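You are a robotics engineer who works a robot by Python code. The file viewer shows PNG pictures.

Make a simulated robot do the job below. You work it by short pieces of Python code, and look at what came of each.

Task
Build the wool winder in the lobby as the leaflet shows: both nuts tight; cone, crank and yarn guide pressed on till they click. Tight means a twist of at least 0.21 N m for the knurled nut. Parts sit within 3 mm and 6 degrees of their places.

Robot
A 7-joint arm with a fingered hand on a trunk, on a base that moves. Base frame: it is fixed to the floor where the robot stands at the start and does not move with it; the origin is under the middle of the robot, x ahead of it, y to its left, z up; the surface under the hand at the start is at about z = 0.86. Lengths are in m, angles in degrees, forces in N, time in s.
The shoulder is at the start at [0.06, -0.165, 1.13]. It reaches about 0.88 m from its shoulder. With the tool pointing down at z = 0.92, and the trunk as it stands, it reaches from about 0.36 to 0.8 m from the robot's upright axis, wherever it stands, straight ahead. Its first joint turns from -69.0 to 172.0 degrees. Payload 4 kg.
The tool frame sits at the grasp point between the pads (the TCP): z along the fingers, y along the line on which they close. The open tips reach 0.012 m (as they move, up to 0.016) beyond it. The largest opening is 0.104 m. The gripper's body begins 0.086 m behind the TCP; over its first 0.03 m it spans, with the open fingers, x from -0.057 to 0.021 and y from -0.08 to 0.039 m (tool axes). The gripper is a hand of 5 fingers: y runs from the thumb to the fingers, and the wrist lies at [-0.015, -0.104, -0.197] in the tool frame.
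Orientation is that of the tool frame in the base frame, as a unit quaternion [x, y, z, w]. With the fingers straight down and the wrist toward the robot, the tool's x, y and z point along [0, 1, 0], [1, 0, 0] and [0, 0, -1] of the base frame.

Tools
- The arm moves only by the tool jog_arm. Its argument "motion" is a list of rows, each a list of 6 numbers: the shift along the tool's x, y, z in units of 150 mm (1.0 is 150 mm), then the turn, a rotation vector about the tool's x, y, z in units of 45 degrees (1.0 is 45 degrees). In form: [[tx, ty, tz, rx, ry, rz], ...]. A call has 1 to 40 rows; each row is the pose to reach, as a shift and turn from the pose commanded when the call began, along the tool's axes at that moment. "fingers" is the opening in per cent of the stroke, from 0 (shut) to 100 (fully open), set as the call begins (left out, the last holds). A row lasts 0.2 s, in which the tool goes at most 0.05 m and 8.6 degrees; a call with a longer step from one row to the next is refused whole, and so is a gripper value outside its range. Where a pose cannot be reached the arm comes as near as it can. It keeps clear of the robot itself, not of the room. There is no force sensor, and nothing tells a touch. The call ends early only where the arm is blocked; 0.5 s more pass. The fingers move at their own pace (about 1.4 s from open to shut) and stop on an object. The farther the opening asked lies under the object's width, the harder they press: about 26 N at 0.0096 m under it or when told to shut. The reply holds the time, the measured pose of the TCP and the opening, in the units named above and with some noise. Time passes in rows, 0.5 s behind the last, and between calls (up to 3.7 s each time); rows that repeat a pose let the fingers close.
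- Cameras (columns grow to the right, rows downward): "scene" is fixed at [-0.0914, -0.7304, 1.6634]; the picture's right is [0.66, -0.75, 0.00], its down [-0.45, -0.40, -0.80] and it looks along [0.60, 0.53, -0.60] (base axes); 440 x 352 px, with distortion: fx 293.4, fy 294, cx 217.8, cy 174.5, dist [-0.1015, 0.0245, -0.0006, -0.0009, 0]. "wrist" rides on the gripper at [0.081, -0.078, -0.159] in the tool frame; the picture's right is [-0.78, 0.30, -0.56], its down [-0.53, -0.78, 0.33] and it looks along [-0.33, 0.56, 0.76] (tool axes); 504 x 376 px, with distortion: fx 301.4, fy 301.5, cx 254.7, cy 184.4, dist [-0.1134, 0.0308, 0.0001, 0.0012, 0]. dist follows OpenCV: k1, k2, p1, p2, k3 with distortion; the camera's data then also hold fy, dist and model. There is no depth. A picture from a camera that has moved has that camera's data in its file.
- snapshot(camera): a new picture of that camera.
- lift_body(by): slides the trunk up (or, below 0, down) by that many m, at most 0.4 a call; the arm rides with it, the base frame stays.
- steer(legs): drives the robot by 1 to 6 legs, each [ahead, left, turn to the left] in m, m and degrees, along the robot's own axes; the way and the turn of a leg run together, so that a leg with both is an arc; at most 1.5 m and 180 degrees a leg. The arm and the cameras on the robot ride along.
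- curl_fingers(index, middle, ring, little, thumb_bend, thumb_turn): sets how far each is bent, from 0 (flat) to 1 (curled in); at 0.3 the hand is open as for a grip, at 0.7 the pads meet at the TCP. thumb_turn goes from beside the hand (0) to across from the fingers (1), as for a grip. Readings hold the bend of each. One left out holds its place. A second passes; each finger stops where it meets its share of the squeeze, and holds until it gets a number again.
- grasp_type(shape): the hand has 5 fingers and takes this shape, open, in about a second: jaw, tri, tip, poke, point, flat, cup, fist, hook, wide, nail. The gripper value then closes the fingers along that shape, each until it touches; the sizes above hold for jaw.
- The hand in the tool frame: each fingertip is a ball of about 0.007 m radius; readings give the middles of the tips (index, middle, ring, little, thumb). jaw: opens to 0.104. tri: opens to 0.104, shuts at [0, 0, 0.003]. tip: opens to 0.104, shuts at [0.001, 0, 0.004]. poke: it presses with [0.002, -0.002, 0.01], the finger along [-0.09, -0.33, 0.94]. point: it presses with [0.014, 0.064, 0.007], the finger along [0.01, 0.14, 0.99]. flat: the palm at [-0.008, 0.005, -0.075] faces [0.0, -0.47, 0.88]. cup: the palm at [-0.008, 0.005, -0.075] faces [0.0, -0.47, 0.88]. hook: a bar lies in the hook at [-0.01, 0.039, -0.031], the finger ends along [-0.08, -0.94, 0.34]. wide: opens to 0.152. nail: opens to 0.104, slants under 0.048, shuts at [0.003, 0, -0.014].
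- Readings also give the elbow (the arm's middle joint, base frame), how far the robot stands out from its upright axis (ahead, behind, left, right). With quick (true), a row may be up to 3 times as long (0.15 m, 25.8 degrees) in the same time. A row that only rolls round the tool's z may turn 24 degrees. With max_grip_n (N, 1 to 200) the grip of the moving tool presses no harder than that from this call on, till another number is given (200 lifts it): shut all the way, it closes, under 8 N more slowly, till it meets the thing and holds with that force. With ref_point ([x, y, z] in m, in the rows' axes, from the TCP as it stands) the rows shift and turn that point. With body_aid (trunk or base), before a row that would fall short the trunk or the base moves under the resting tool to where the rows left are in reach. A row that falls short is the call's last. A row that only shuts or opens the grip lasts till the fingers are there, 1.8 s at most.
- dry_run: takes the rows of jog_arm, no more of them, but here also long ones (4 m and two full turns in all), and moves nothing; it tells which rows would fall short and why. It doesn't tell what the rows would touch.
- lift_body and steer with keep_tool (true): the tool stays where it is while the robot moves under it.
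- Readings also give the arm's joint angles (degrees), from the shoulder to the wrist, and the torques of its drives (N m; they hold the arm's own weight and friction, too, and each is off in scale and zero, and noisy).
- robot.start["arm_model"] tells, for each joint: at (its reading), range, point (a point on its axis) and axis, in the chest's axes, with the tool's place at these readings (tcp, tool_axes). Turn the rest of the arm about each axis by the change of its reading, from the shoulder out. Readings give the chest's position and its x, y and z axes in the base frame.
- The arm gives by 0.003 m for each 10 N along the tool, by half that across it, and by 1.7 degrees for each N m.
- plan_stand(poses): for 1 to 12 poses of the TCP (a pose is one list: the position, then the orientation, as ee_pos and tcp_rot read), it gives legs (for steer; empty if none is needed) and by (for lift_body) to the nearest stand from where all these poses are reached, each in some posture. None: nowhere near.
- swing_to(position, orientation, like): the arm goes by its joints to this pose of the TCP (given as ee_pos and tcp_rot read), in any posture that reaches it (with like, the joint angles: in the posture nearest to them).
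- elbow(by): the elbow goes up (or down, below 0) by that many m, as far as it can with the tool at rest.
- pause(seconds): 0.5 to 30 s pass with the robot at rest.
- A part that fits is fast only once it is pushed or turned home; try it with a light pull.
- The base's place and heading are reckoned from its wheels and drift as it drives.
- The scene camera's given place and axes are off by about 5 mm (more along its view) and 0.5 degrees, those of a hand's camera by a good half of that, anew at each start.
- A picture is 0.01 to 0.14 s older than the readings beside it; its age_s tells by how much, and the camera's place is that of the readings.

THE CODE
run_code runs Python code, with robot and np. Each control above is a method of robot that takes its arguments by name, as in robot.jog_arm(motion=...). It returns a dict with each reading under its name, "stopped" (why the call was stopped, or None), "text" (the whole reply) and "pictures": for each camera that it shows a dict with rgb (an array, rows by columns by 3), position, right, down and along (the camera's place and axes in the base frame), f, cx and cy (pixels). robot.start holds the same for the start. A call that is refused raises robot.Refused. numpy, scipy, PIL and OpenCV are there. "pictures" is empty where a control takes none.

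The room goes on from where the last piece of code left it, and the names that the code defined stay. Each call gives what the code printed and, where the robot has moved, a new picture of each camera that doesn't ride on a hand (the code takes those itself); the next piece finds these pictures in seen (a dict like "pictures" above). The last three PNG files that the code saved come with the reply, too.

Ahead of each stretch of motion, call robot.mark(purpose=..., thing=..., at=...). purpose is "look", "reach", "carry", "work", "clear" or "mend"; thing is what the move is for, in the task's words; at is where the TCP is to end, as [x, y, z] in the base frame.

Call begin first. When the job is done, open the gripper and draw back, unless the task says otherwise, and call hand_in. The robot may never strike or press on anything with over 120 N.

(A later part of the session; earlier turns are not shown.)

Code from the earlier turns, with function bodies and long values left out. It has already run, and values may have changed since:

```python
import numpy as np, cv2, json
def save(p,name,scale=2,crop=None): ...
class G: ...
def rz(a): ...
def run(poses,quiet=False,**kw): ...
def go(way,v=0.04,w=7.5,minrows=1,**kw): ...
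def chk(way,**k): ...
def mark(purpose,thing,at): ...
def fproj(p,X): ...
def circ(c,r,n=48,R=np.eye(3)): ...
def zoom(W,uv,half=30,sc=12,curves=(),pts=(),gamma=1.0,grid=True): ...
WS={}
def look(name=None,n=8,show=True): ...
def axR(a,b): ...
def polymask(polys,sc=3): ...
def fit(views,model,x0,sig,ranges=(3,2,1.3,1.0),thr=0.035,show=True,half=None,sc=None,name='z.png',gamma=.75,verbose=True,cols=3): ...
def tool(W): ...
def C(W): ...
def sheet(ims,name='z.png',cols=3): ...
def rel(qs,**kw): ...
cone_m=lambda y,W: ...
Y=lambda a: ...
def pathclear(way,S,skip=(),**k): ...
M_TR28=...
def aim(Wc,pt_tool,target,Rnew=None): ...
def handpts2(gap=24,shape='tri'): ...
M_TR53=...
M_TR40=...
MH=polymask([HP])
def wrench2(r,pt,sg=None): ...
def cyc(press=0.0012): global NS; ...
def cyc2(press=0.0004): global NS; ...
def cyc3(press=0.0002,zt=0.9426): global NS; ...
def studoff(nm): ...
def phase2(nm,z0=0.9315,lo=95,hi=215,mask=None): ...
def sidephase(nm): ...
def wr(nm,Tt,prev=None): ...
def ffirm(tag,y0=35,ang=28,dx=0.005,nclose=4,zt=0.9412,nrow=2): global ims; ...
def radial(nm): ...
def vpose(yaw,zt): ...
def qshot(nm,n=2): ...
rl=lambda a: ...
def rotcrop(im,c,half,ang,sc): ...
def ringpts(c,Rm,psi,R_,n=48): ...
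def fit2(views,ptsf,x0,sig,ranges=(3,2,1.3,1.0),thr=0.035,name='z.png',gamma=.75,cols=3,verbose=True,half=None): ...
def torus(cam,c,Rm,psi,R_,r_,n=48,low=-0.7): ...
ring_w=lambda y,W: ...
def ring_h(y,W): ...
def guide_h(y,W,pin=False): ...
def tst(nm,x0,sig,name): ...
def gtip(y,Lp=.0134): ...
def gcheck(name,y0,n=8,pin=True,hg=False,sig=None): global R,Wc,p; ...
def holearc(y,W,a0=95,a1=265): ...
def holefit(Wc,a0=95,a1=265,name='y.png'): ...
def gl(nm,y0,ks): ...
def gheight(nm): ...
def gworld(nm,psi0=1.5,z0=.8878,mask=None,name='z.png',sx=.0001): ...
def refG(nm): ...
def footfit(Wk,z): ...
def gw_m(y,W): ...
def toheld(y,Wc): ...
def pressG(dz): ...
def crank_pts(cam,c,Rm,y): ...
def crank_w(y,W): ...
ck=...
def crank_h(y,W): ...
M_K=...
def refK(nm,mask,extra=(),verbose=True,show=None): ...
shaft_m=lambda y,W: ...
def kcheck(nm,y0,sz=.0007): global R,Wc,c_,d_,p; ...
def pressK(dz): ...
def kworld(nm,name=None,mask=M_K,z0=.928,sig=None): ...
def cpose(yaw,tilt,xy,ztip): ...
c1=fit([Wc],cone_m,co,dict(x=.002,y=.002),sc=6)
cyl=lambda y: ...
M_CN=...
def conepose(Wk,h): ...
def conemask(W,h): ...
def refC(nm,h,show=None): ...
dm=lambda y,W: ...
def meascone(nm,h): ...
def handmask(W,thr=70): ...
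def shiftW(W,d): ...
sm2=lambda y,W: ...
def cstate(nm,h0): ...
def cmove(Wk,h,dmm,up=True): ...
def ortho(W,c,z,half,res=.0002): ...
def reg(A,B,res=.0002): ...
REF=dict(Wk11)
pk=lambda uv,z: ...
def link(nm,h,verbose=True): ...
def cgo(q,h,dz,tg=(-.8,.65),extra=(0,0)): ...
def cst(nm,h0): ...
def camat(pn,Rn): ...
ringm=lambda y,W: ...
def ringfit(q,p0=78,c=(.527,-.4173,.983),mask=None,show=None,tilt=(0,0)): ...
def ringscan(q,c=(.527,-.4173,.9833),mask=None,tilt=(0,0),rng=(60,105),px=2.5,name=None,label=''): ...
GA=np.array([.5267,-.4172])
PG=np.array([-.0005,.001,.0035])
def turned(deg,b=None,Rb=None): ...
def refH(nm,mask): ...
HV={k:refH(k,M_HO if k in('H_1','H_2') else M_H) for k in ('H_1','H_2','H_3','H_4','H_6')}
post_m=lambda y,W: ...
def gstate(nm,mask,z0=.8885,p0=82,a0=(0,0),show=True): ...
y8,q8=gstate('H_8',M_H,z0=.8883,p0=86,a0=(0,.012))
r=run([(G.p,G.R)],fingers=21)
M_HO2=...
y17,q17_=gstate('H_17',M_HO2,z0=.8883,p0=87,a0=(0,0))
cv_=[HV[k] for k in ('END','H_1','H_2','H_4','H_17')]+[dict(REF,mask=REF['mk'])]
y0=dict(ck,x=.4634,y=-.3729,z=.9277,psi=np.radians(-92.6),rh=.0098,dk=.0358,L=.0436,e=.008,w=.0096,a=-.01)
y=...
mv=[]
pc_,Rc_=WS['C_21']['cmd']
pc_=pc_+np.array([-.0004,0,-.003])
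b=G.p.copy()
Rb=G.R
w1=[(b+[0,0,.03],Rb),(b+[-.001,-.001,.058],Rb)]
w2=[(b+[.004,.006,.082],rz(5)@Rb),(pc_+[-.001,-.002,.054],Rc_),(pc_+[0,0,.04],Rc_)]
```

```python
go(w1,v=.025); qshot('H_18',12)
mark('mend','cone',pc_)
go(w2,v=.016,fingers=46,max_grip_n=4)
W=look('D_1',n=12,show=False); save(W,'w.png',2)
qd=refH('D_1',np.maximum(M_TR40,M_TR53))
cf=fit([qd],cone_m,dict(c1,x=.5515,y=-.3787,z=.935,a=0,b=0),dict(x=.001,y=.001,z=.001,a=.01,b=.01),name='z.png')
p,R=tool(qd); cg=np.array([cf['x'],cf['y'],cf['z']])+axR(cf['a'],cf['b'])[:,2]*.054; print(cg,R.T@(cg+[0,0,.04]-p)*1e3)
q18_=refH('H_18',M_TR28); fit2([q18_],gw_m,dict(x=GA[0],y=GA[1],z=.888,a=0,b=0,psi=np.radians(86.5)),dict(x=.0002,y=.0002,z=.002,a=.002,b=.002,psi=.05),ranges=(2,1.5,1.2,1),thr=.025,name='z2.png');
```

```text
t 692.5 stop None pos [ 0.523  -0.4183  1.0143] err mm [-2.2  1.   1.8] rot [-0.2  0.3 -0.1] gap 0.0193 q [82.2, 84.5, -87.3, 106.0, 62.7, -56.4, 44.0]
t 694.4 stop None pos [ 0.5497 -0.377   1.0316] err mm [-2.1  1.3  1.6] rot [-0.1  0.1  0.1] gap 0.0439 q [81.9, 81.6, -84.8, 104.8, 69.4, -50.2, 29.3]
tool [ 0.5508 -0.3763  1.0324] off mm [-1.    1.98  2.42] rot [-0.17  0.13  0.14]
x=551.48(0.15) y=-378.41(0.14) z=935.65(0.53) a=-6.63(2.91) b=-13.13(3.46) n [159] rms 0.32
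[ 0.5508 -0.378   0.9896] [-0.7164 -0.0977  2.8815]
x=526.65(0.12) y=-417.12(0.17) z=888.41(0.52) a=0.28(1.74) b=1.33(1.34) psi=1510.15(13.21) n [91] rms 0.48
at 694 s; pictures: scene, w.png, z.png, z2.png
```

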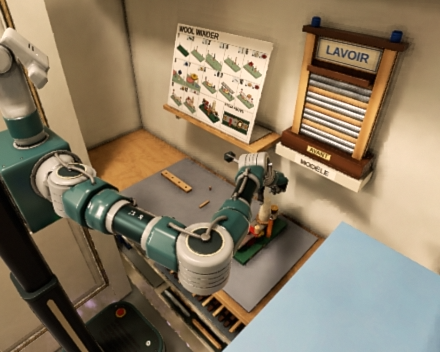

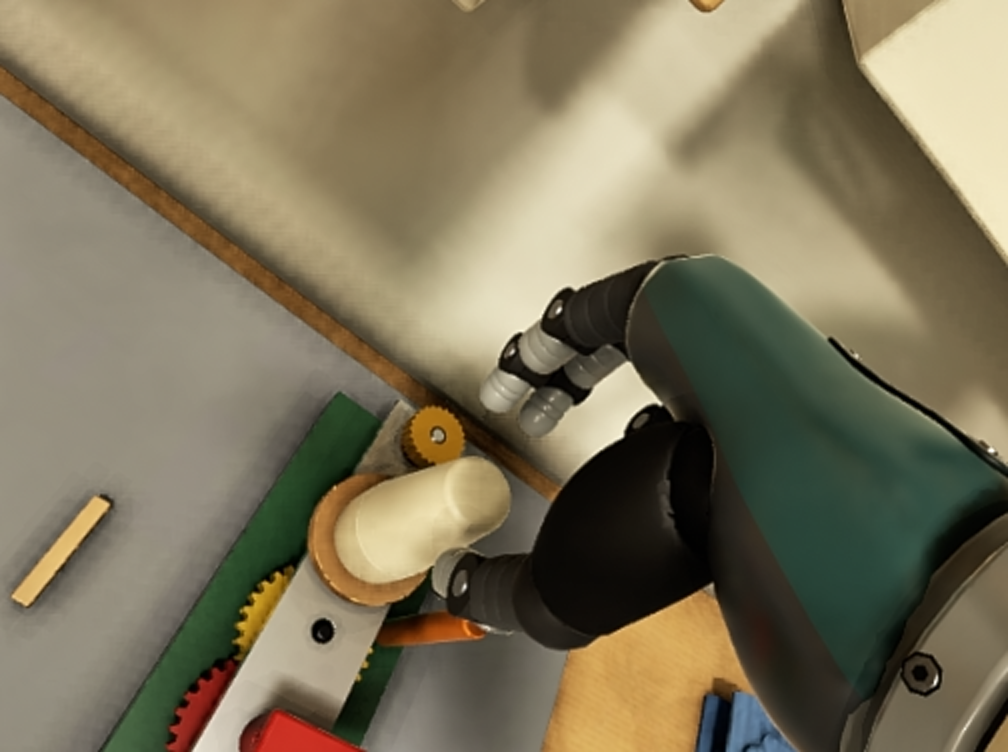

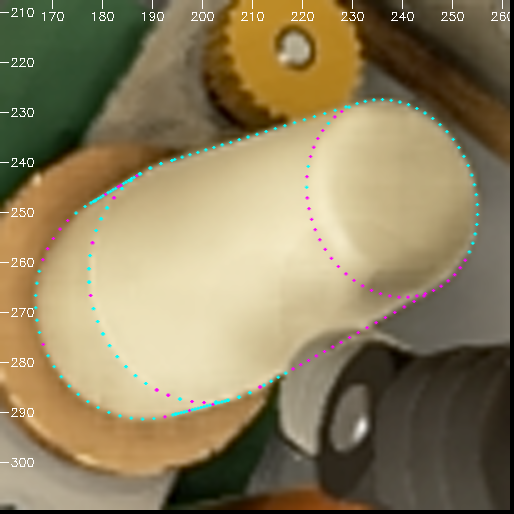

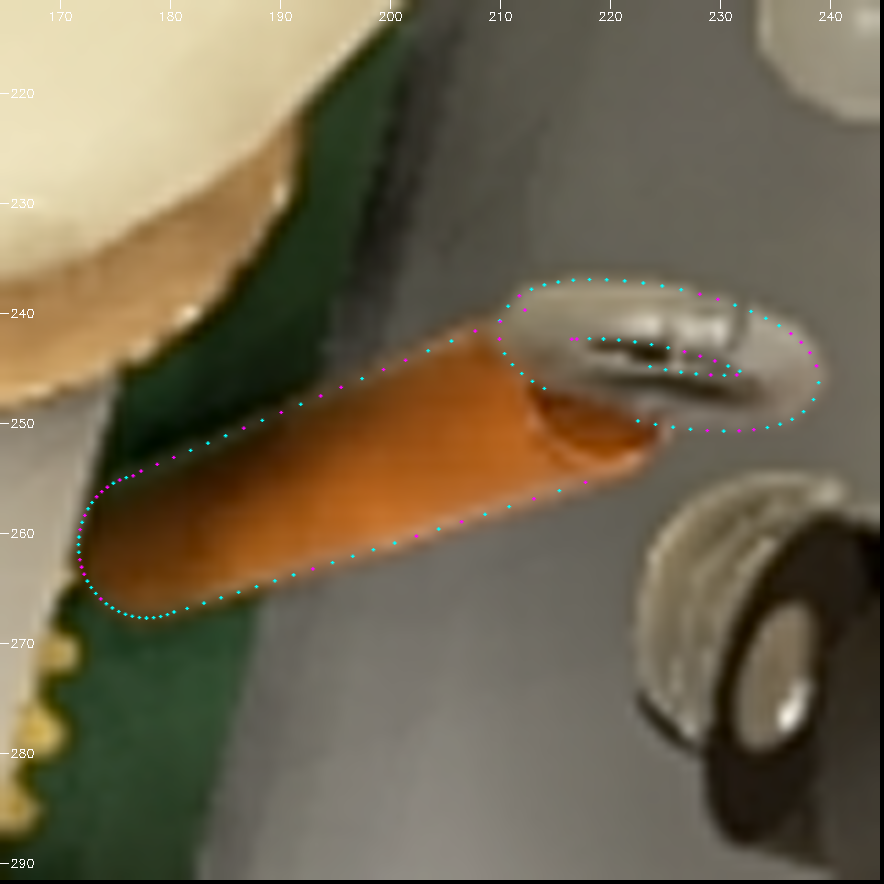

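```python
e=aim(qd,np.array([0,.0009,.0035]),[cg[0]+.0003,cg[1]-.0002,.9880],None); print((e[0]-G.p)*1e3,e[0])
go([(np.r_[e[0][:2],G.p[2]-.008],e[1]),e],v=.015)
qshot('D_2',12)
r=run([e]*2,fingers=0,max_grip_n=4); print(r['fingertips'])
qshot('D_3',12); wrench2(WS['D_2']['r'],PG); wrench2(G.last,PG)
def cw(nm,mask,h0=None):
    q=refH(nm,mask); q['mask']=mask
    y=fit([q],cone_m,dict(c1,x=.5517,y=-.3786,z=.935,a=0,b=0),dict(x=.0003,y=.0003,z=.002,a=.02,b=.02),name=None); print(nm,'tool',(tool(q)[0]*1e3).round(1)); return y,G.ims[0]
ims=[cw('D_2',np.maximum(M_TR40,M_TR53))[1],cw('D_3',M_CN)[1]]
for k in ('C_17','C_18','C_19','C_20','C_21'): cw(k,M_CN)
sheet(ims,'z.png',2)
```

```text
[ -0.7223  -0.9382 -41.0972] [ 0.5511 -0.3792  0.9889]
t 695.6 stop None pos [ 0.5492 -0.3785  0.9895] err mm [-1.9  0.7  0.6] rot [-0.3 -0.1  0. ] gap 0.0439 q [77.3, 81.0, -86.7, 103.9, 65.3, -44.5, 32.0]
t 696.9 stop None pos [ 0.5496 -0.3789  0.9897] err mm [-1.5  0.3  0.8] rot [-0.2 -0.  -0. ] gap 0.0246 q [77.3, 81.0, -86.7, 103.8, 65.4, -44.5, 31.8]
[[0.0089, 0.0199, 0.0041], [-0.0086, 0.0207, 0.0041], [-0.0242, -0.0068, -0.0575], [-0.0366, -0.0079, -0.0628], [-0.0005, -0.0222, 0.0032]]
F [-0.   0.1  0. ] Mz -0.048 sd [0.88 0.41 0.84 0.07] res [ 0.31  0.1  -0.09 -0.22  0.08  0.02 -0.01]
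F [ 0.9  0.1 -0.3] Mz -0.053 sd [0.88 0.41 0.84 0.07] res [ 0.2   0.53 -0.19 -0.01  0.03  0.05 -0.  ]
x=551.63(0.16) y=-378.50(0.12) z=935.66(0.51) a=-12.35(4.64) b=-18.32(4.70) n [101] rms 0.3
D_2 tool [ 549.4 -378.4  991.6]
x=551.82(0.17) y=-378.52(0.14) z=936.15(0.59) a=-13.51(4.20) b=-15.27(5.08) n [107] rms 0.34
D_3 tool [ 550.  -378.7  991.7]
x=551.91(0.16) y=-378.29(0.13) z=936.97(0.54) a=-14.49(3.71) b=-25.51(4.66) n [116] rms 0.32
C_17 tool [ 549.3 -377.8  993.3]
x=551.72(0.17) y=-378.39(0.14) z=935.74(0.55) a=-11.33(4.30) b=-17.57(5.51) n [106] rms 0.34
C_18 tool [ 549.3 -378.1  990.5]
x=551.84(0.16) y=-378.53(0.14) z=936.86(0.56) a=-12.59(3.38) b=-15.62(4.75) n [113] rms 0.28
C_19 tool [ 550.2 -378.4  992.1]
x=551.96(0.17) y=-378.37(0.14) z=938.24(0.57) a=-13.38(3.48) b=-16.64(4.85) n [100] rms 0.28
C_20 tool [ 550.2 -378.2  993.6]
x=551.97(0.17) y=-378.43(0.15) z=938.46(0.59) a=-12.33(3.10) b=-6.15(5.29) n [100] rms 0.24
C_21 tool [ 551.  -378.5  993.5]
at 697 s; pictures: scene, z.png
```

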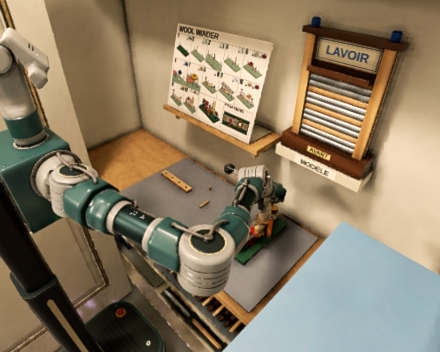

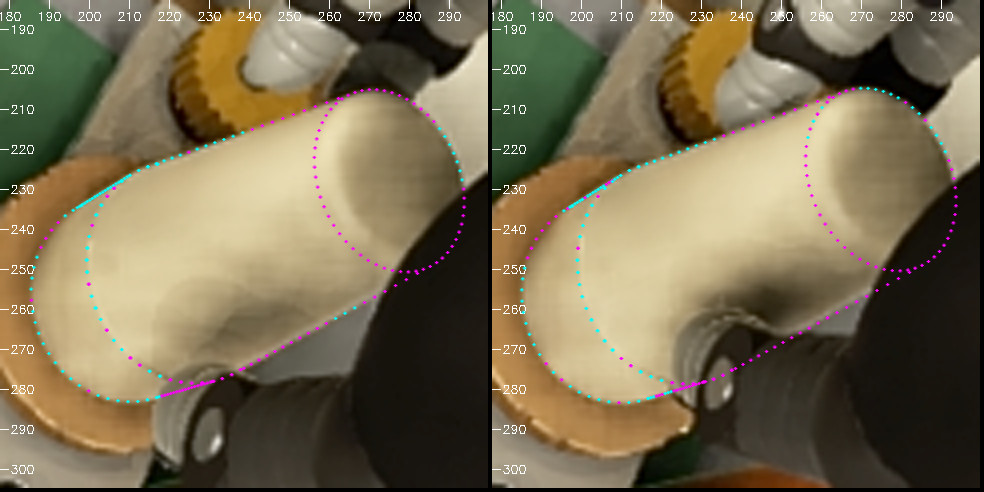

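```python
mark('work','cone',G.p+[0,0,.003])
D0=G.p.copy()
rel([(.1,0,1.6),(.3,.05,3.2)],fingers=0,max_grip_n=6)
qshot('D_4',12); wrench2(G.last,PG); print(G.last['fingertips']); cw('D_4',M_CN);
```

```text
t 697.8 stop None pos [ 0.5498 -0.3804  0.9934] err mm [-1.6 -1.2  1.3] rot [-0.2 -0.  -0. ] gap 0.023 q [77.5, 81.1, -86.5, 103.8, 65.7, -44.9, 31.6]
F [ 0.2 -0.1 -2.3] Mz -0.048 sd [0.88 0.41 0.83 0.07] res [ 0.32 -0.   -0.1  -0.11  0.04  0.01 -0.01]
[[0.0087, 0.02, 0.0052], [-0.0086, 0.0207, 0.0041], [-0.0248, -0.0055, -0.0649], [-0.0372, -0.007, -0.069], [0.0004, -0.0211, 0.0041]]
x=551.70(0.16) y=-378.53(0.14) z=937.26(0.52) a=-9.02(3.05) b=-10.25(4.30) n [108] rms 0.32
D_4 tool [ 549.7 -379.1  993.5]
at 698 s; pictures: scene
```

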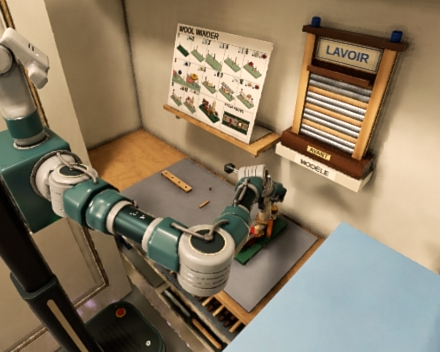

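```python
rel([(.15,.05,.85)])
qshot('D_5',12); wrench2(G.last,PG); print(G.last['fingertips']); cw('D_5',M_CN)
for k in ('C_9','C_15','H_5','H_6','H_12','C_19','C_20','C_21','D_3','D_4','D_5'):
    r=WS[k]['r']; print(k,r['joint torques'],end=' '); wrench2(r,PG)
```

```text
t 698.3 stop None pos [ 0.55   -0.3803  0.9935] err mm [-1.5 -1.2  0.5] rot [-0.2 -0.  -0. ] gap 0.0233 q [77.5, 81.1, -86.5, 103.8, 65.7, -44.9, 31.6]
F [-0.7 -0.3 -1.7] Mz -0.013 sd [0.88 0.41 0.83 0.07] res [ 0.    0.11 -0.04  0.06 -0.02  0.01  0.  ]
[[0.0087, 0.02, 0.0052], [-0.0086, 0.0207, 0.0041], [-0.0248, -0.0049, -0.0654], [-0.0373, -0.0062, -0.0694], [0.0004, -0.0211, 0.0041]]
x=551.69(0.17) y=-378.62(0.14) z=937.55(0.57) a=-6.79(3.41) b=-13.51(4.90) n [102] rms 0.33
D_5 tool [ 550.  -379.3  993.6]
C_9 [10.73, -0.63, 8.11, 0.07, -0.17, 0.69, -0.01] F [ 0.3 -0.1 -0.6] Mz -0.039 sd [0.88 0.42 0.83 0.07] res [ 0.17 -0.42  0.05 -0.33  0.09 -0.02 -0.01]
C_15 [10.33, 0.63, 7.9, 0.38, -0.3, 0.7, 0.08] F [ 0.1  0.1 -0.3] Mz 0.067 sd [0.86 0.42 0.82 0.07] res [-0.15  0.51 -0.05  0.15 -0.03  0.04  0.01]
H_5 [9.54, 2.88, 7.47, 0.86, -0.42, 0.51, 0.05] F [ 0.2 -0.3 -0.2] Mz 0.004 sd [0.83 0.41 0.89 0.07] res [-0.28  0.59 -0.01  0.1  -0.02  0.04  0.01]
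H_6 [10.51, 3.21, 7.79, 0.47, -0.35, 0.57, -0.01] F [ 0.5 -0.1 -1.3] Mz -0.055 sd [0.83 0.41 0.89 0.07] res [ 0.24  0.76 -0.07 -0.3   0.12  0.08 -0.01]
H_12 [9.51, 2.16, 7.34, 0.47, -0.33, 0.46, 0.1] F [-0.4 -0.2  0.7] Mz 0.087 sd [0.84 0.41 0.9  0.07] res [ 0.01 -0.3   0.06 -0.07  0.01 -0.02 -0.  ]
C_19 [11.28, 0.87, 8.38, 0.65, -0.36, 0.89, 0.08] F [-0.1 -0.1 -1.6] Mz 0.035 sd [0.92 0.42 0.88 0.07] res [-0.    0.4  -0.1   0.18 -0.05  0.03  0.01]
C_20 [11.64, 1.06, 8.4, 0.74, -0.28, 0.73, 0.07] F [ 1.4 -0.  -2.7] Mz 0.04 sd [0.92 0.42 0.88 0.07] res [ 0.27  0.22 -0.16  0.12 -0.03  0.02  0.01]
C_21 [13.23, 0.21, 9.54, 0.58, -0.47, 1.13, 0.12] F [-0.4 -0.1 -4.3] Mz 0.06 sd [0.92 0.42 0.88 0.07] res [ 0.57 -0.23 -0.19  0.14 -0.06 -0.02  0.01]
D_3 [10.48, 3.62, 7.5, 0.71, -0.2, 0.63, -0.02] F [ 0.9  0.1 -0.3] Mz -0.053 sd [0.88 0.41 0.84 0.07] res [ 0.2   0.53 -0.19 -0.01  0.03  0.05 -0.  ]
D_4 [11.73, 2.89, 8.66, 0.64, -0.27, 0.92, 0.01] F [ 0.2 -0.1 -2.3] Mz -0.048 sd [0.88 0.41 0.83 0.07] res [ 0.32 -0.   -0.1  -0.11  0.04  0.01 -0.01]
D_5 [11.36, 2.75, 8.69, 0.72, -0.35, 1.01, 0.05] F [-0.7 -0.3 -1.7] Mz -0.013 sd [0.88 0.41 0.83 0.07] res [ 0.    0.11 -0.04  0.06 -0.02  0.01  0.  ]
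at 698 s; pictures: scene
```

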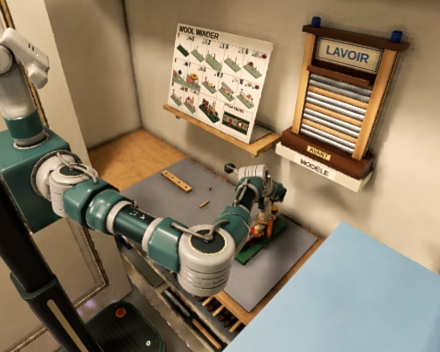

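```python
rel([(0,.05,.8)])
qshot('D_6',12); wrench2(G.last,PG); print(G.last['fingertips'],G.last['joint torques']); cw('D_6',M_CN);
```

```text
t 698.7 stop None pos [ 0.5498 -0.3802  0.9938] err mm [-1.7 -1.1  0. ] rot [-0.2  0.2 -0. ] gap 0.0233 q [77.6, 81.1, -86.4, 103.9, 65.7, -45.0, 31.6]
F [ 0.6  0.1 -4.8] Mz 0.067 sd [0.88 0.41 0.83 0.07] res [ 0.14  0.66 -0.22  0.14 -0.02  0.06  0.01]
[[0.0087, 0.02, 0.0052], [-0.0086, 0.0207, 0.0041], [-0.0248, -0.0049, -0.0654], [-0.0354, -0.0063, -0.0695], [0.0004, -0.0211, 0.0041]] [12.72, 3.95, 9.62, 0.77, -0.4, 1.13, 0.12]
x=551.75(0.17) y=-378.63(0.14) z=937.41(0.57) a=-14.82(4.41) b=-15.16(4.96) n [108] rms 0.31
D_6 tool [ 549.8 -379.   993.9]
at 699 s; pictures: scene
```

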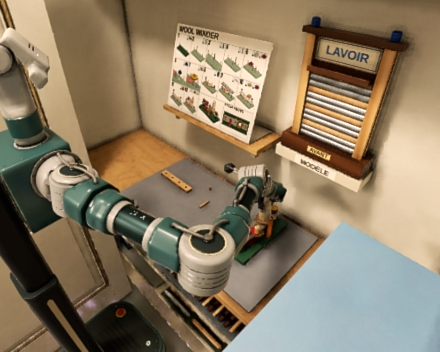

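```python
P=lambda dz,dx=0:(D0+np.array([dx,0,dz])*1e-3,G.R)
run([P(0),P(-4.5,-.5),P(-9,-1.0)],fingers=0,max_grip_n=10); wrench2(G.last,PG)
mark('clear','cone',D0+[0,0,.055])
run([P(-4.5,-.5),P(-.8,-.1)]); wrench2(G.last,PG)
run([P(-.8,-.1)]*2,fingers=0,max_grip_n=1)
r=run([P(-.8,-.1)],fingers=44); print(r['fingertips'])
qshot('D_7',12); wrench2(G.last,PG); im=cw('D_7',np.maximum(M_TR40,M_TR53))[1]; sheet([im],'z.png',1)
for k in ('K_2','K_3','K_8','K_9','K_10','K_12'):
    p_,R_=tool(C(WS[k])); print(k,np.degrees(np.arctan2(R_[1,1],R_[0,1])).round(1),R_[:2,2].round(3),(WS[k]['tips'][[0,1,4]]*1e3).round(1).tolist(),WS[k]['r']['finger_gap'],(R_.T@(np.array([.4634,-.3729,p_[2]])-p_)*1e3).round(1),p_[2].round(4))
```

```text
t 699.5 stop None pos [ 0.5506 -0.379   0.9903] err mm [ 0.5  0.2 10.4] rot [-0.3 -0.7  0. ] gap 0.0244 q [76.6, 80.9, -86.5, 103.5, 64.7, -43.5, 32.3]
F [-1.6 -0.7 12.5] Mz -0.025 sd [0.9  0.41 0.84 0.07] res [-0.1  -0.05  0.07 -0.16  0.05  0.   -0.01]
t 700.1 stop None pos [ 0.5493 -0.3794  0.9903] err mm [-1.7 -0.2  2.2] rot [-0.1 -0.3  0. ] gap 0.0239 q [76.8, 80.9, -86.2, 103.6, 65.3, -44.4, 31.8]
F [ 1.5 -0.2  1. ] Mz -0.025 sd [0.88 0.41 0.84 0.07] res [ 0.19  0.29 -0.12 -0.07  0.04  0.03 -0.  ]
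t 701.0 stop None pos [ 0.5485 -0.379   0.9909] err mm [-2.5  0.2  2.8] rot [-0.2 -0.2  0. ] gap 0.0246 q [76.9, 81.0, -86.2, 103.7, 65.3, -44.5, 31.8]
t 702.6 stop None pos [ 0.5498 -0.378   0.9889] err mm [-1.2  1.2  0.8] rot [-0.2  0.2 -0. ] gap 0.0454 q [76.8, 81.0, -86.3, 103.8, 65.2, -44.4, 31.9]
[[0.0091, 0.03, 0.0039], [-0.0078, 0.0297, 0.0039], [-0.0256, -0.0069, -0.0563], [-0.0358, -0.0083, -0.0634], [-0.0006, -0.0309, 0.0027]]
F [ 0.1 -0.1 -0.3] Mz -0.005 sd [0.88 0.41 0.84 0.07] res [ 0.04  0.51 -0.15  0.11 -0.02  0.04  0.  ]
x=551.76(0.16) y=-378.78(0.12) z=935.67(0.52) a=-12.01(4.78) b=-16.95(4.85) n [100] rms 0.28
D_7 tool [ 549.7 -378.9  990.2]
K_2 -4.5 [ 0.003 -0.003] [[8.7, 20.9, 4.3], [-8.7, 21.8, 4.2], [-0.7, -21.8, 3.3]] 0.0287 [-292.  -103.     0.4] 0.8989
K_3 -5.0 [-0.    -0.004] [[8.2, 13.6, 3.7], [-9.2, 12.9, 3.5], [2.1, -17.2, 3.3]] 0.0149 [-292.2 -102.     1.2] 0.9014
K_8 -1.3 [-0.013 -0.027] [[7.5, 13.4, 4.0], [-8.8, 12.5, 3.2], [0.1, -16.9, 2.4]] 0.0131 [ 4.1 -0.2 -0.1] 0.9594
K_9 -1.2 [-0.006 -0.026] [[7.5, 13.4, 4.0], [-7.8, 11.2, 3.1], [0.1, -16.9, 2.4]] 0.0147 [ 2.2  0.5 -0.1] 0.9556
K_10 -1.1 [-0.012 -0.026] [[7.5, 13.4, 4.0], [-7.6, 12.0, 4.2], [0.8, -16.6, 2.4]] 0.0147 [ 5.5  0.2 -0.1] 0.9583
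K_12 -1.2 [-0.012 -0.024] [[7.5, 13.4, 4.0], [-7.6, 12.0, 4.2], [0.8, -16.6, 2.4]] 0.0147 [ 3.5 -1.  -0.1] 0.9586
at 703 s; pictures: scene, z.png
```

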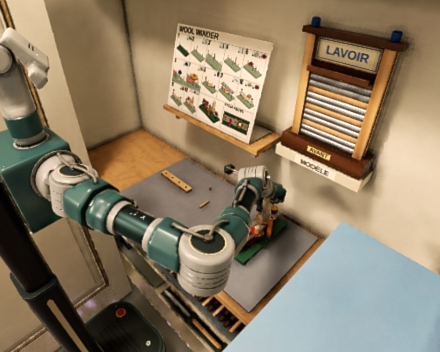

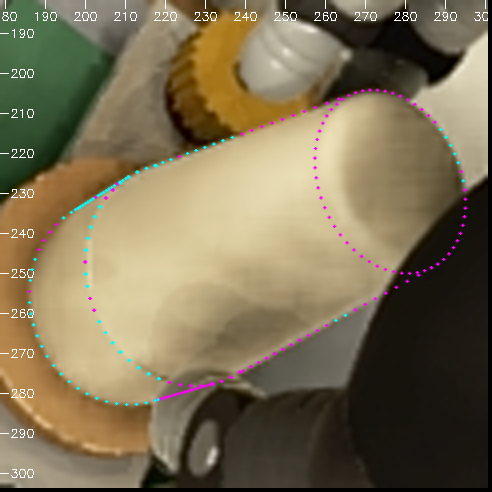

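```python
Rk=Y(-2.85); PK=np.array([.004,.0001,.0035]); HK=np.array([.4634,-.3729,.9543])
pk_=HK-Rk@PK-G.off
b=G.p.copy(); Rb=G.R
w1=[(b+[0,0,.03],Rb),(b+[-.007,0,.054],Rb)]
w2=[(np.array([.495,-.377,1.035]),Rk),(pk_+[0.002,0,.045],Rk),(pk_+[0,0,.022],Rk)]
pathclear(w1,handpts2(44)); pathclear(w2,handpts2(44),p0=w1[-1][0],Rs=Rb); pathclear(w2+[(pk_,Rk)],handpts2(30),p0=w1[-1][0],Rs=Rb,skip=('crankhub','crankmid','steel')); chk(w1+w2+[(pk_,Rk)],v=.025)
```

```text
[(2.9, 'cone2'), (4.5, 'cone3'), (21.3, 'guidering'), (24.1, 'cone'), (24.9, 'shelf2'), (29.7, 'guide'), (32.9, 'brass')]
[(11.5, 'cone3'), (16.8, 'guidering'), (17.6, 'crankhub'), (18.9, 'crankmid'), (20.9, 'cone2'), (23.1, 'knob'), (29.3, 'shelf2')]
[(10.6, 'knob'), (11.5, 'nutN'), (12.2, 'crankend'), (13.0, 'cone3'), (16.0, 'guidering'), (19.8, 'br1'), (19.8, 'br2')]
9 every row is in reach
at 703 s; pictures: scene
```

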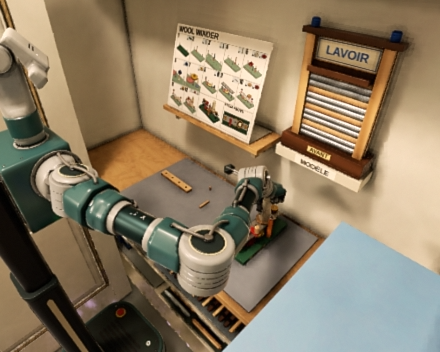

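```python
w2[0]=(np.array([.495,-.377,1.042]),Rk)
go(w1,v=.025)
mark('mend','crank',pk_)
go(w2,v=.025,fingers=27,max_grip_n=4)
W=look('E_1',n=12,show=False); save(W,'w.png',2)
YK=dict(y)
def kw(nm,mask,name='z.png',sig=None):
    q=refH(nm,mask); q['mask']=mask
    r=fit2([q],crank_w,dict(YK),sig or dict(x=.0003,y=.0003,z=.002,psi=.04,a=.01,b=.01),ranges=(2.5,2,1.5,1.2,1),thr=.025,name=name); print(nm,'dir',np.degrees(r['psi']).round(1),'tool',(tool(q)[0]*1e3).round(1)); return r,q
print(YK['z'],YK['dk'])
ke,qe=kw('E_1',M_TR28)
p,R=tool(qe); print(R.T@(np.array([ke['x'],ke['y'],p[2]])-p)*1e3)
```

```text
t 703.9 stop None pos [ 0.5421 -0.3795  1.0453] err mm [-1.9 -0.3  3.2] rot [-0.2 -0.  -0.1] gap 0.0455 q [80.8, 83.1, -81.7, 106.3, 70.4, -52.1, 28.6]
t 705.4 stop None pos [ 0.4608 -0.3779  0.979 ] err mm [-3.3  1.   1.6] rot [ 0.1  0.1 -0.1] gap 0.0283 q [72.8, 92.3, -86.1, 118.2, 60.3, -47.2, 40.9]
tool [ 0.461  -0.3778  0.9789] off mm [-3.1   1.02  1.48] rot [0.04 0.06 0.01]
0.9284789827033557 0.03493480931010458
x=463.40(0.18) y=-372.97(0.19) z=927.42(0.52) psi=-1616.38(7.68) a=-1.72(8.52) b=-2.88(6.49) n [82] rms 0.37
E_1 dir -92.6 tool [ 461.6 -377.6  978.6]
[4.7199 1.601  0.0001]
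at 705 s; pictures: scene, w.png, z.png
```

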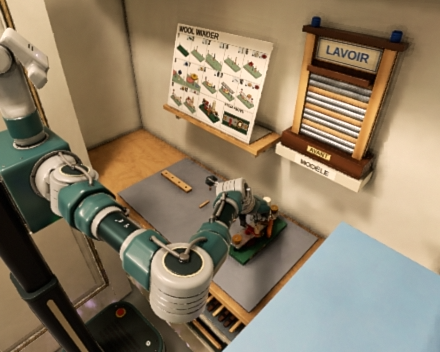

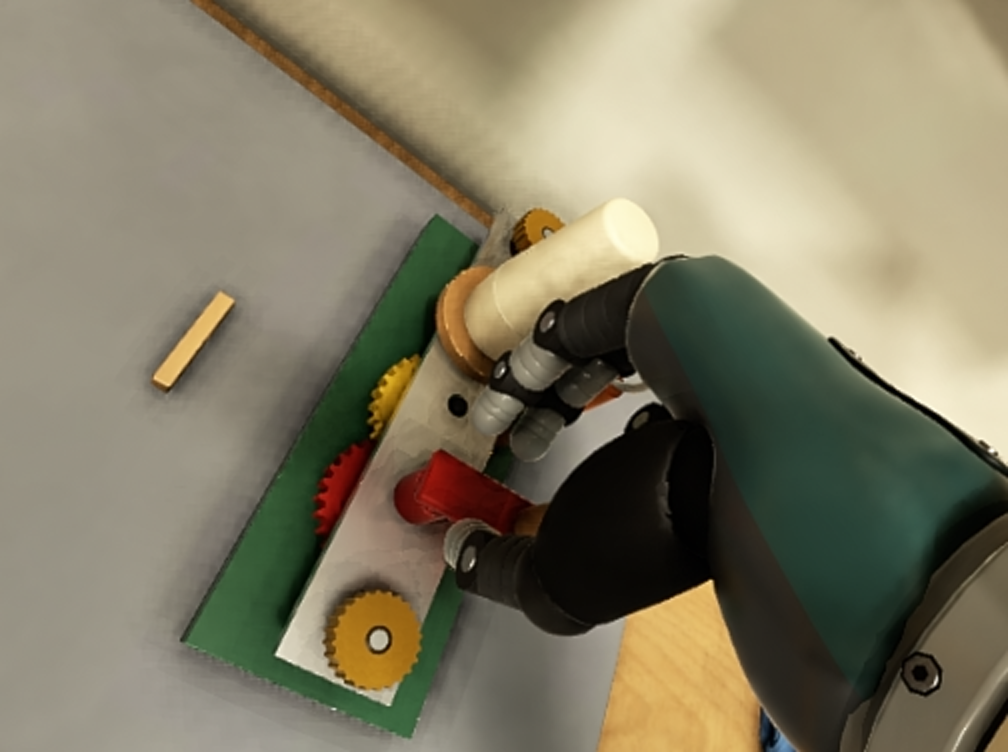

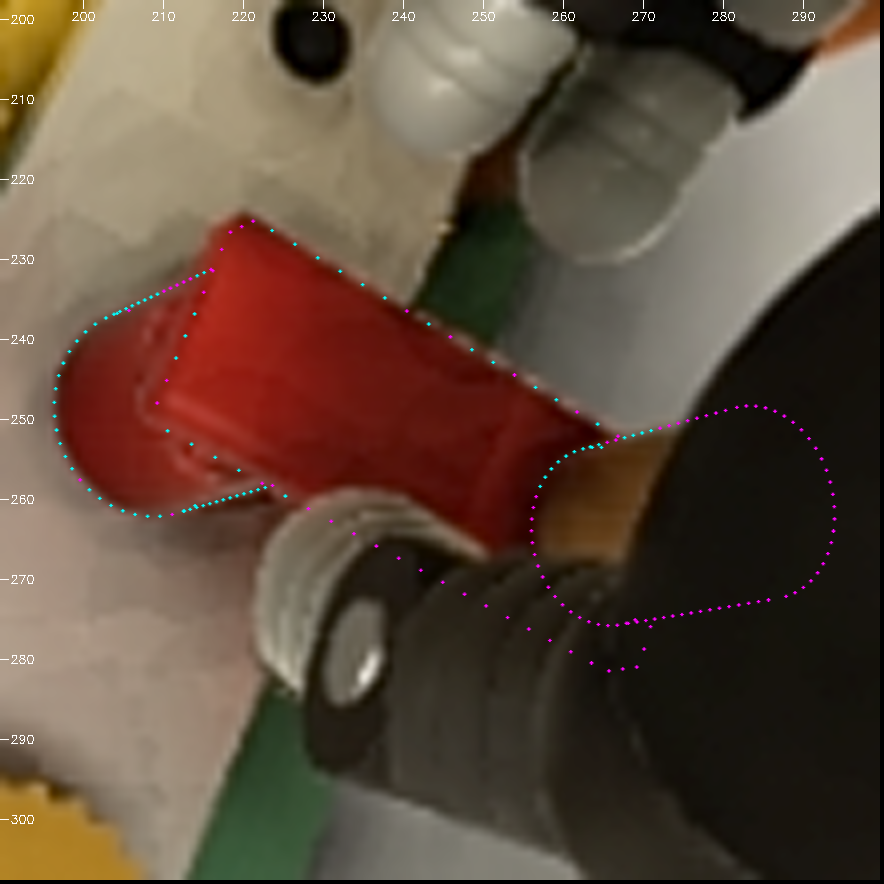

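```python
e=aim(qe,np.array([.0035,.0001,.0035]),[ke['x']-.0003,ke['y'],.9538],Y(-2.7)); print((e[0]-G.p)*1e3,e[0])
go([(np.r_[e[0][:2],G.p[2]-.007],e[1]),e],v=.01)
qshot('E_2',12)
r=run([e]*2,fingers=0,max_grip_n=4); print(r['fingertips'])
qshot('E_3',12); wrench2(WS['E_2']['r'],PG); wrench2(G.last,PG)
k2,_=kw('E_2',M_TR28,name='z2.png'); k3,_=kw('E_3',M_K)
for k in ('K_8','K_9','K_10','K_12'): kw(k,M_K,name=None)
```

```text
[  1.2687   1.1431 -21.2884] [ 0.4654 -0.3777  0.9561]
t 706.5 stop None pos [ 0.4644 -0.3775  0.9574] err mm [-1.   0.2  1.3] rot [-0.1 -0.2 -0.2] gap 0.0283 q [70.8, 91.0, -87.6, 117.2, 56.5, -44.7, 43.6]
t 707.8 stop None pos [ 0.4642 -0.3777  0.9578] err mm [-1.2  0.   1.7] rot [-0.3 -0.2 -0.2] gap 0.0146 q [70.8, 91.1, -87.6, 117.2, 56.5, -44.7, 43.5]
[[0.0089, 0.0157, 0.0036], [-0.0098, 0.0147, 0.0041], [-0.0248, -0.0061, -0.0591], [-0.0361, -0.0077, -0.066], [-0.0007, -0.016, 0.0034]]
F [ 0.3 -0.6 -0.8] Mz -0.002 sd [0.89 0.41 1.   0.07] res [-0.43  0.17  0.01  0.27 -0.1   0.    0.02]
F [ 1.4  0.1 -1.3] Mz -0.068 sd [0.89 0.41 1.   0.07] res [ 0.18  0.04 -0.04 -0.09  0.03  0.01 -0.01]
x=463.32(0.20) y=-373.03(0.20) z=927.83(0.55) psi=-1630.52(13.27) a=1.57(9.67) b=-3.90(7.20) n [52] rms 0.41
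E_2 dir -93.4 tool [ 464.1 -377.3  958.5]
x=463.76(0.21) y=-372.66(0.21) z=929.61(0.57) psi=-1643.84(15.41) a=-4.41(7.49) b=4.94(7.84) n [42] rms 0.35
E_3 dir -94.2 tool [ 463.9 -377.5  959.1]
x=463.25(0.22) y=-373.09(0.22) z=928.20(0.58) psi=-1641.50(15.63) a=-2.52(7.16) b=0.45(8.47) n [40] rms 0.35
K_8 dir -94.1 tool [ 463.6 -376.6  959.4]
x=463.37(0.21) y=-372.95(0.21) z=927.02(0.54) psi=-1623.34(20.45) a=-3.80(7.58) b=-1.35(7.50) n [45] rms 0.37
K_9 dir -93.0 tool [ 463.9 -376.   955.9]
x=463.09(0.21) y=-373.21(0.21) z=928.90(0.57) psi=-1637.16(28.08) a=0.46(7.29) b=3.54(8.29) n [38] rms 0.26
K_10 dir -93.8 tool [ 463.3 -377.   958.6]
x=463.34(0.21) y=-372.96(0.21) z=928.85(0.57) psi=-1618.88(24.42) a=-3.62(7.41) b=5.79(7.99) n [40] rms 0.34
K_12 dir -92.8 tool [ 464.1 -376.9  958.7]
at 708 s; pictures: scene, z2.png, z.png
```

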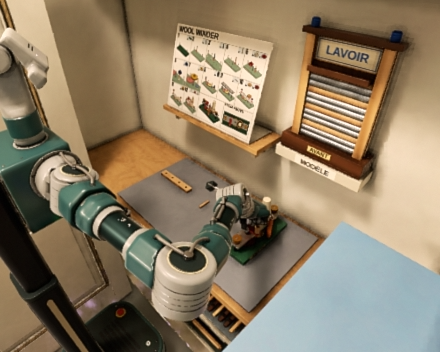

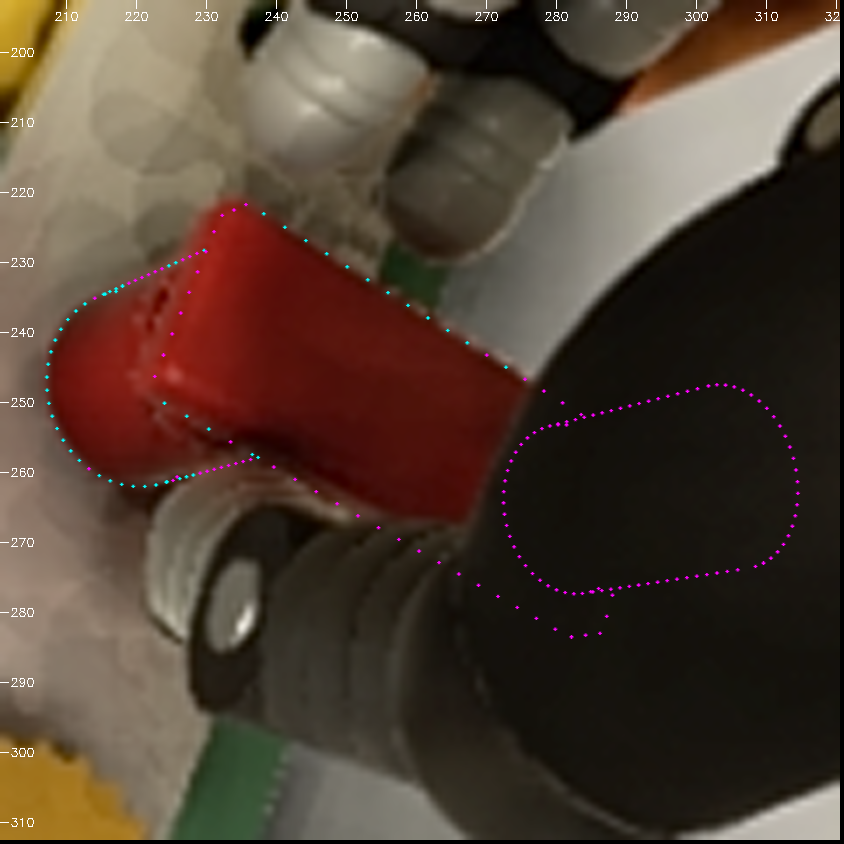

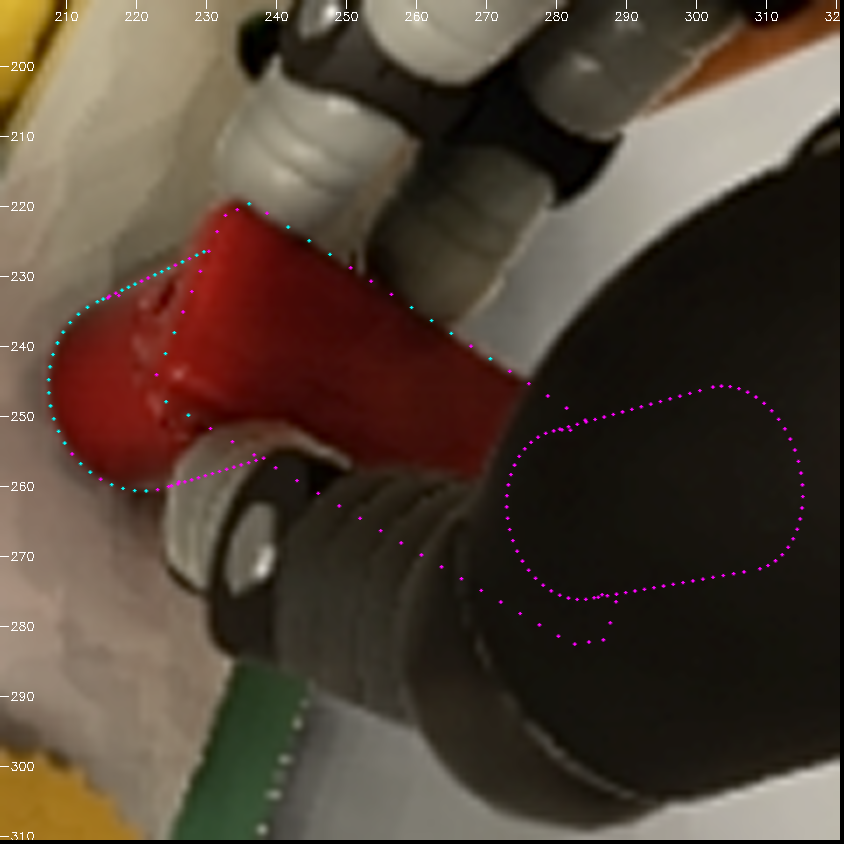

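```python
mark('work','crank',G.p+[0,0,.003])
E0=G.p.copy()
rel([(-.1,0,1.5),(-.1,.05,2.8)],fingers=0,max_grip_n=6)
qshot('E_4',12); wrench2(G.last,PG); print(G.last['fingertips'],G.last['joint torques']); kw('E_4',M_K,name=None);
```

```text
t 708.7 stop None pos [ 0.4639 -0.3782  0.9599] err mm [-1.4 -0.5  1. ] rot [-0.3 -0.2 -0.2] gap 0.0156 q [70.9, 91.2, -87.4, 117.4, 56.7, -44.9, 43.5]
F [ 0.4 -0.5 -1.7] Mz 0.007 sd [0.89 0.41 0.99 0.07] res [ 0.28  0.26 -0.22  0.22 -0.08  0.01  0.01]
[[0.0089, 0.0157, 0.0036], [-0.0095, 0.0144, 0.0047], [-0.0255, -0.005, -0.0637], [-0.0373, -0.0062, -0.0692], [-0.0007, -0.016, 0.0034]] [8.05, 4.78, 7.43, 1.41, -0.39, 0.71, 0.07]
x=463.62(0.21) y=-372.80(0.21) z=929.82(0.57) psi=-1651.86(14.32) a=-1.12(8.49) b=4.08(7.63) n [42] rms 0.37
E_4 dir -94.6 tool [ 463.8 -377.2  960. ]
at 709 s; pictures: scene
```

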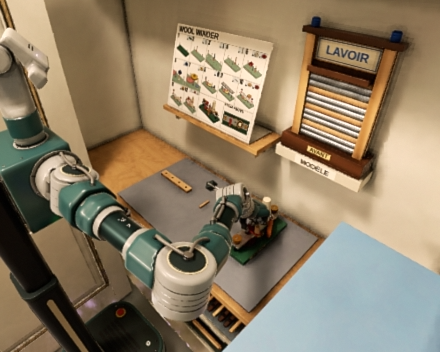

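```python
rel([(.1,.05,1.0)])
qshot('E_5',12); wrench2(G.last,PG); print(G.last['fingertips'],G.last['joint torques']); kw('E_5',M_K,name=None);
```

```text
t 709.2 stop None pos [ 0.4628 -0.3769  0.9609] err mm [-2.6  0.7  1. ] rot [-0.2 -0.1 -0.2] gap 0.0152 q [71.0, 91.1, -87.3, 117.5, 56.8, -45.2, 43.5]
F [ 1.2 -0.6 -5.6] Mz -0.034 sd [0.88 0.41 0.99 0.07] res [ 0.08  0.23 -0.11  0.11 -0.04  0.02  0.01]
[[0.0089, 0.0157, 0.0036], [-0.0095, 0.0144, 0.0047], [-0.0258, -0.005, -0.0642], [-0.0373, -0.0058, -0.0703], [0.0003, -0.0165, 0.003]] [9.2, 5.04, 8.88, 1.64, -0.42, 0.95, 0.06]
x=463.71(0.22) y=-372.74(0.22) z=930.02(0.58) psi=-1642.58(14.69) a=1.92(9.13) b=3.13(7.95) n [37] rms 0.41
E_5 dir -94.1 tool [ 463.9 -376.6  961. ]
at 709 s; pictures: scene
```

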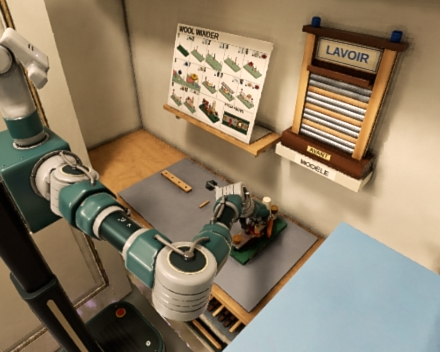

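```python
P=lambda dz,dx=0:(E0+np.array([dx,0,dz])*1e-3,G.R)
run([P(0,-.2),P(-4.5,-.7),P(-9,-1.2)],fingers=0,max_grip_n=13); wrench2(G.last,PG); print(G.last['fingertips'])
qshot('E_6',8)
mark('clear','crank',E0+[0,0,.055])
run([P(-5,-.8),P(-1.8,-.4)]); wrench2(G.last,PG)
run([P(-1.8,-.4)]*2,fingers=0,max_grip_n=1)
r=run([P(-1.8,-.4)],fingers=30); print(r['fingertips'])
qshot('E_7',12); wrench2(G.last,PG); kw('E_6',M_K,name=None); k7,_=kw('E_7',M_TR28)
```

```text
t 710.0 stop None pos [ 0.4637 -0.377   0.9562] err mm [-0.5  0.7  9.1] rot [-0.2 -0.8 -0.1] gap 0.0144 q [70.2, 91.0, -87.6, 117.1, 55.4, -43.7, 44.3]
F [-1.1 -0.6 12.4] Mz -0.061 sd [0.91 0.41 1.   0.07] res [-0.22  0.54 -0.02 -0.15  0.05  0.06 -0.01]
[[0.0091, 0.0141, 0.0033], [-0.0095, 0.0144, 0.0047], [-0.0244, -0.0041, -0.0653], [-0.0361, -0.0059, -0.0702], [0.0002, -0.0167, 0.0029]]
t 710.8 stop None pos [ 0.4635 -0.3784  0.9589] err mm [-1.5 -0.7  4.6] rot [-0.  -0.3 -0.1] gap 0.0134 q [70.3, 91.1, -87.3, 117.2, 56.2, -44.3, 43.7]
F [ 1.3 -0.2  1.2] Mz 0.034 sd [0.89 0.41 1.   0.07] res [ 0.04  0.3  -0.1   0.06 -0.02  0.03  0.  ]
t 711.7 stop None pos [ 0.4631 -0.3782  0.9588] err mm [-1.9 -0.5  4.5] rot [-0.2 -0.3 -0.2] gap 0.014 q [70.3, 91.1, -87.3, 117.2, 56.2, -44.4, 43.8]
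t 713.4 stop None pos [ 0.4625 -0.3768  0.9559] err mm [-2.5  0.9  1.6] rot [-0.1 -0.2 -0.4] gap 0.0296 q [70.2, 91.1, -87.4, 117.2, 56.0, -44.4, 43.9]
[[0.0093, 0.0215, 0.0036], [-0.0079, 0.0226, 0.004], [-0.025, -0.0066, -0.0562], [-0.036, -0.0078, -0.0616], [0.0001, -0.0241, 0.003]]
F [ 0.2 -0.  -0.4] Mz -0.001 sd [0.89 0.41 1.   0.07] res [ 0.15  0.25 -0.09 -0.05  0.02  0.03 -0.  ]
x=463.50(0.22) y=-372.81(0.21) z=927.74(0.56) psi=-1643.77(14.71) a=-3.35(8.47) b=3.31(8.18) n [36] rms 0.35
E_6 dir -94.2 tool [ 463.4 -376.6  957.1]
x=463.31(0.19) y=-372.96(0.20) z=927.76(0.52) psi=-1636.03(11.34) a=-4.78(7.61) b=-2.26(6.59) n [63] rms 0.35
E_7 dir -93.7 tool [ 463.2 -377.1  956.7]
at 713 s; pictures: scene, z.png
```

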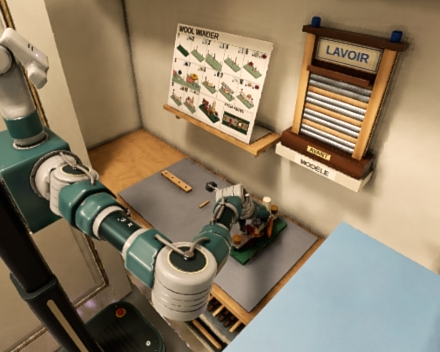

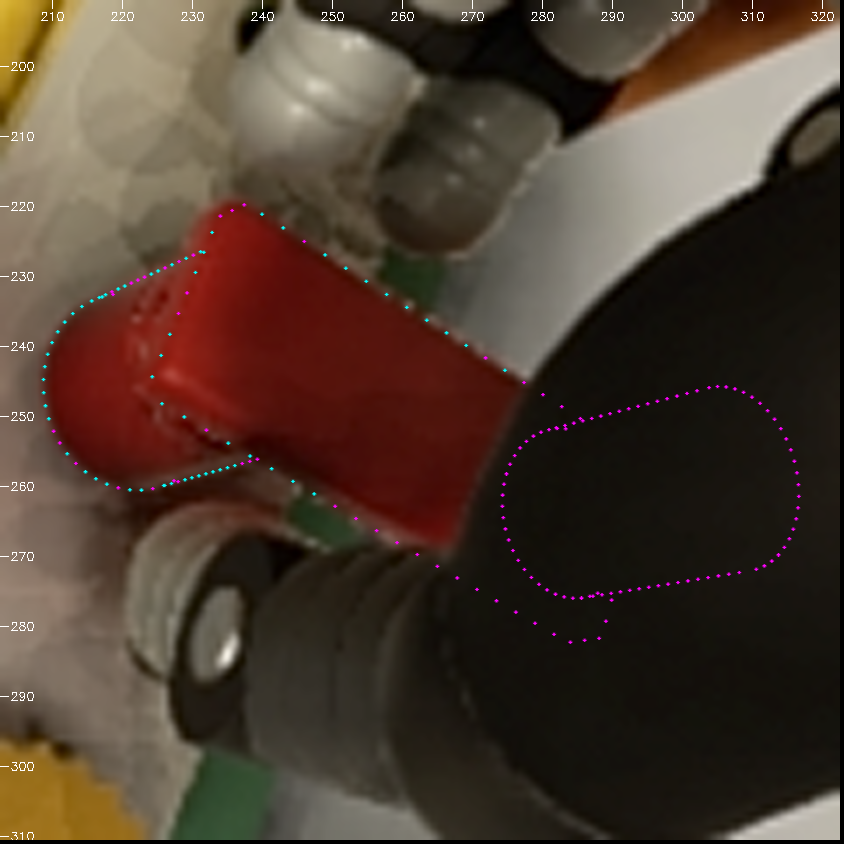

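```python
pe,Re=WS['END']['cmd']; b=G.p.copy()
way=[(b+[0,0,.03],G.R),(b+[-.004,-.004,.07],G.R),(pe,Re)]
pathclear(way,handpts2(32),skip=('crankhub','crankmid','steel'))
mark('clear','wool winder',pe)
go(way,v=.03)
W=look('END2',n=16,show=False); save(W,'w.png',3)
Q2=refH('END2',MH); Q2['mask']=MH
for nm,q,ps in (('END',HV['END'],77),('END2',Q2,86.5)):
    print(nm)
    fit2([q],gw_m,dict(x=GA[0],y=GA[1],z=.889,a=0,b=0,psi=np.radians(ps)),dict(x=.0002,y=.0002,z=.002,a=.002,b=.002,psi=.05),ranges=(2,1.5,1.2,1),thr=.025,name=None)
    fit([q],cone_m,dict(c1,x=.5517,y=-.3786,z=.935,a=0,b=0),dict(x=.0003,y=.0003,z=.002,a=.02,b=.02),name=None)
    r_=fit2([q],crank_w,dict(YK),dict(x=.0003,y=.0003,z=.002,psi=.04,a=.01,b=.01),ranges=(2.5,2,1.5,1.2,1),thr=.025,name=None); print('crank dir',np.degrees(r_['psi']).round(1))
ringscan(Q2,c=(.5267,-.4172,.9825),px=1.5,rng=(70,100),label='END2')
ims=[zoom(q,fproj(q,np.array([[.5268,-.4172,.94]]))[0],34,9,curves=[circ([.5267,-.4172,z],.00625,32) for z in (.8882,.9732)]) for q in (HV['END'],Q2)]
sheet(ims+[cv2.resize(G.ims[0],(612,612))],'z.png',3)
```

```text
[(10.6, 'nutN'), (12.3, 'crankend'), (12.8, 'knob'), (16.5, 'guidering'), (20.2, 'cone2'), (20.4, 'studN'), (22.2, 'cone3')]
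t 715.3 stop None pos [ 0.4272 -0.4093  1.0957] err mm [-2.8  0.7  0.7] rot [-0.2 -0.3 -0. ] gap 0.0297 q [86.3, 103.5, -78.9, 122.5, 77.7, -58.0, 26.4]
tool [ 0.4261 -0.4093  1.096 ] off mm [-3.94  0.71  1.  ] rot [-0.23 -0.17  0.12]
END
x=526.68(0.18) y=-417.21(0.13) z=889.53(0.39) a=1.00(1.56) b=-0.11(1.73) psi=1369.40(26.02) n [114] rms 0.4
x=551.70(0.25) y=-378.43(0.12) z=934.94(0.57) a=-4.56(2.67) b=-18.25(6.11) n [169] rms 0.31
x=463.36(0.23) y=-372.84(0.14) z=928.17(0.66) psi=-1615.47(7.44) a=-0.23(5.51) b=-0.66(7.26) n [130] rms 0.33
crank dir -92.6
END2
x=526.63(0.18) y=-417.28(0.14) z=889.75(0.43) a=0.24(1.71) b=0.56(1.85) psi=1562.28(28.99) n [85] rms 0.41
x=551.75(0.25) y=-378.62(0.12) z=935.62(0.56) a=-5.21(2.72) b=-24.56(6.27) n [175] rms 0.36
x=463.29(0.23) y=-372.94(0.14) z=928.01(0.64) psi=-1619.26(7.29) a=3.91(5.53) b=1.39(7.19) n [133] rms 0.3
crank dir -92.8
END2 ring psi 95.0 range 93.0 96.0 shift [0.5 0. ] score 0.159 0.14
at 715 s; pictures: scene, w.png, z.png
```

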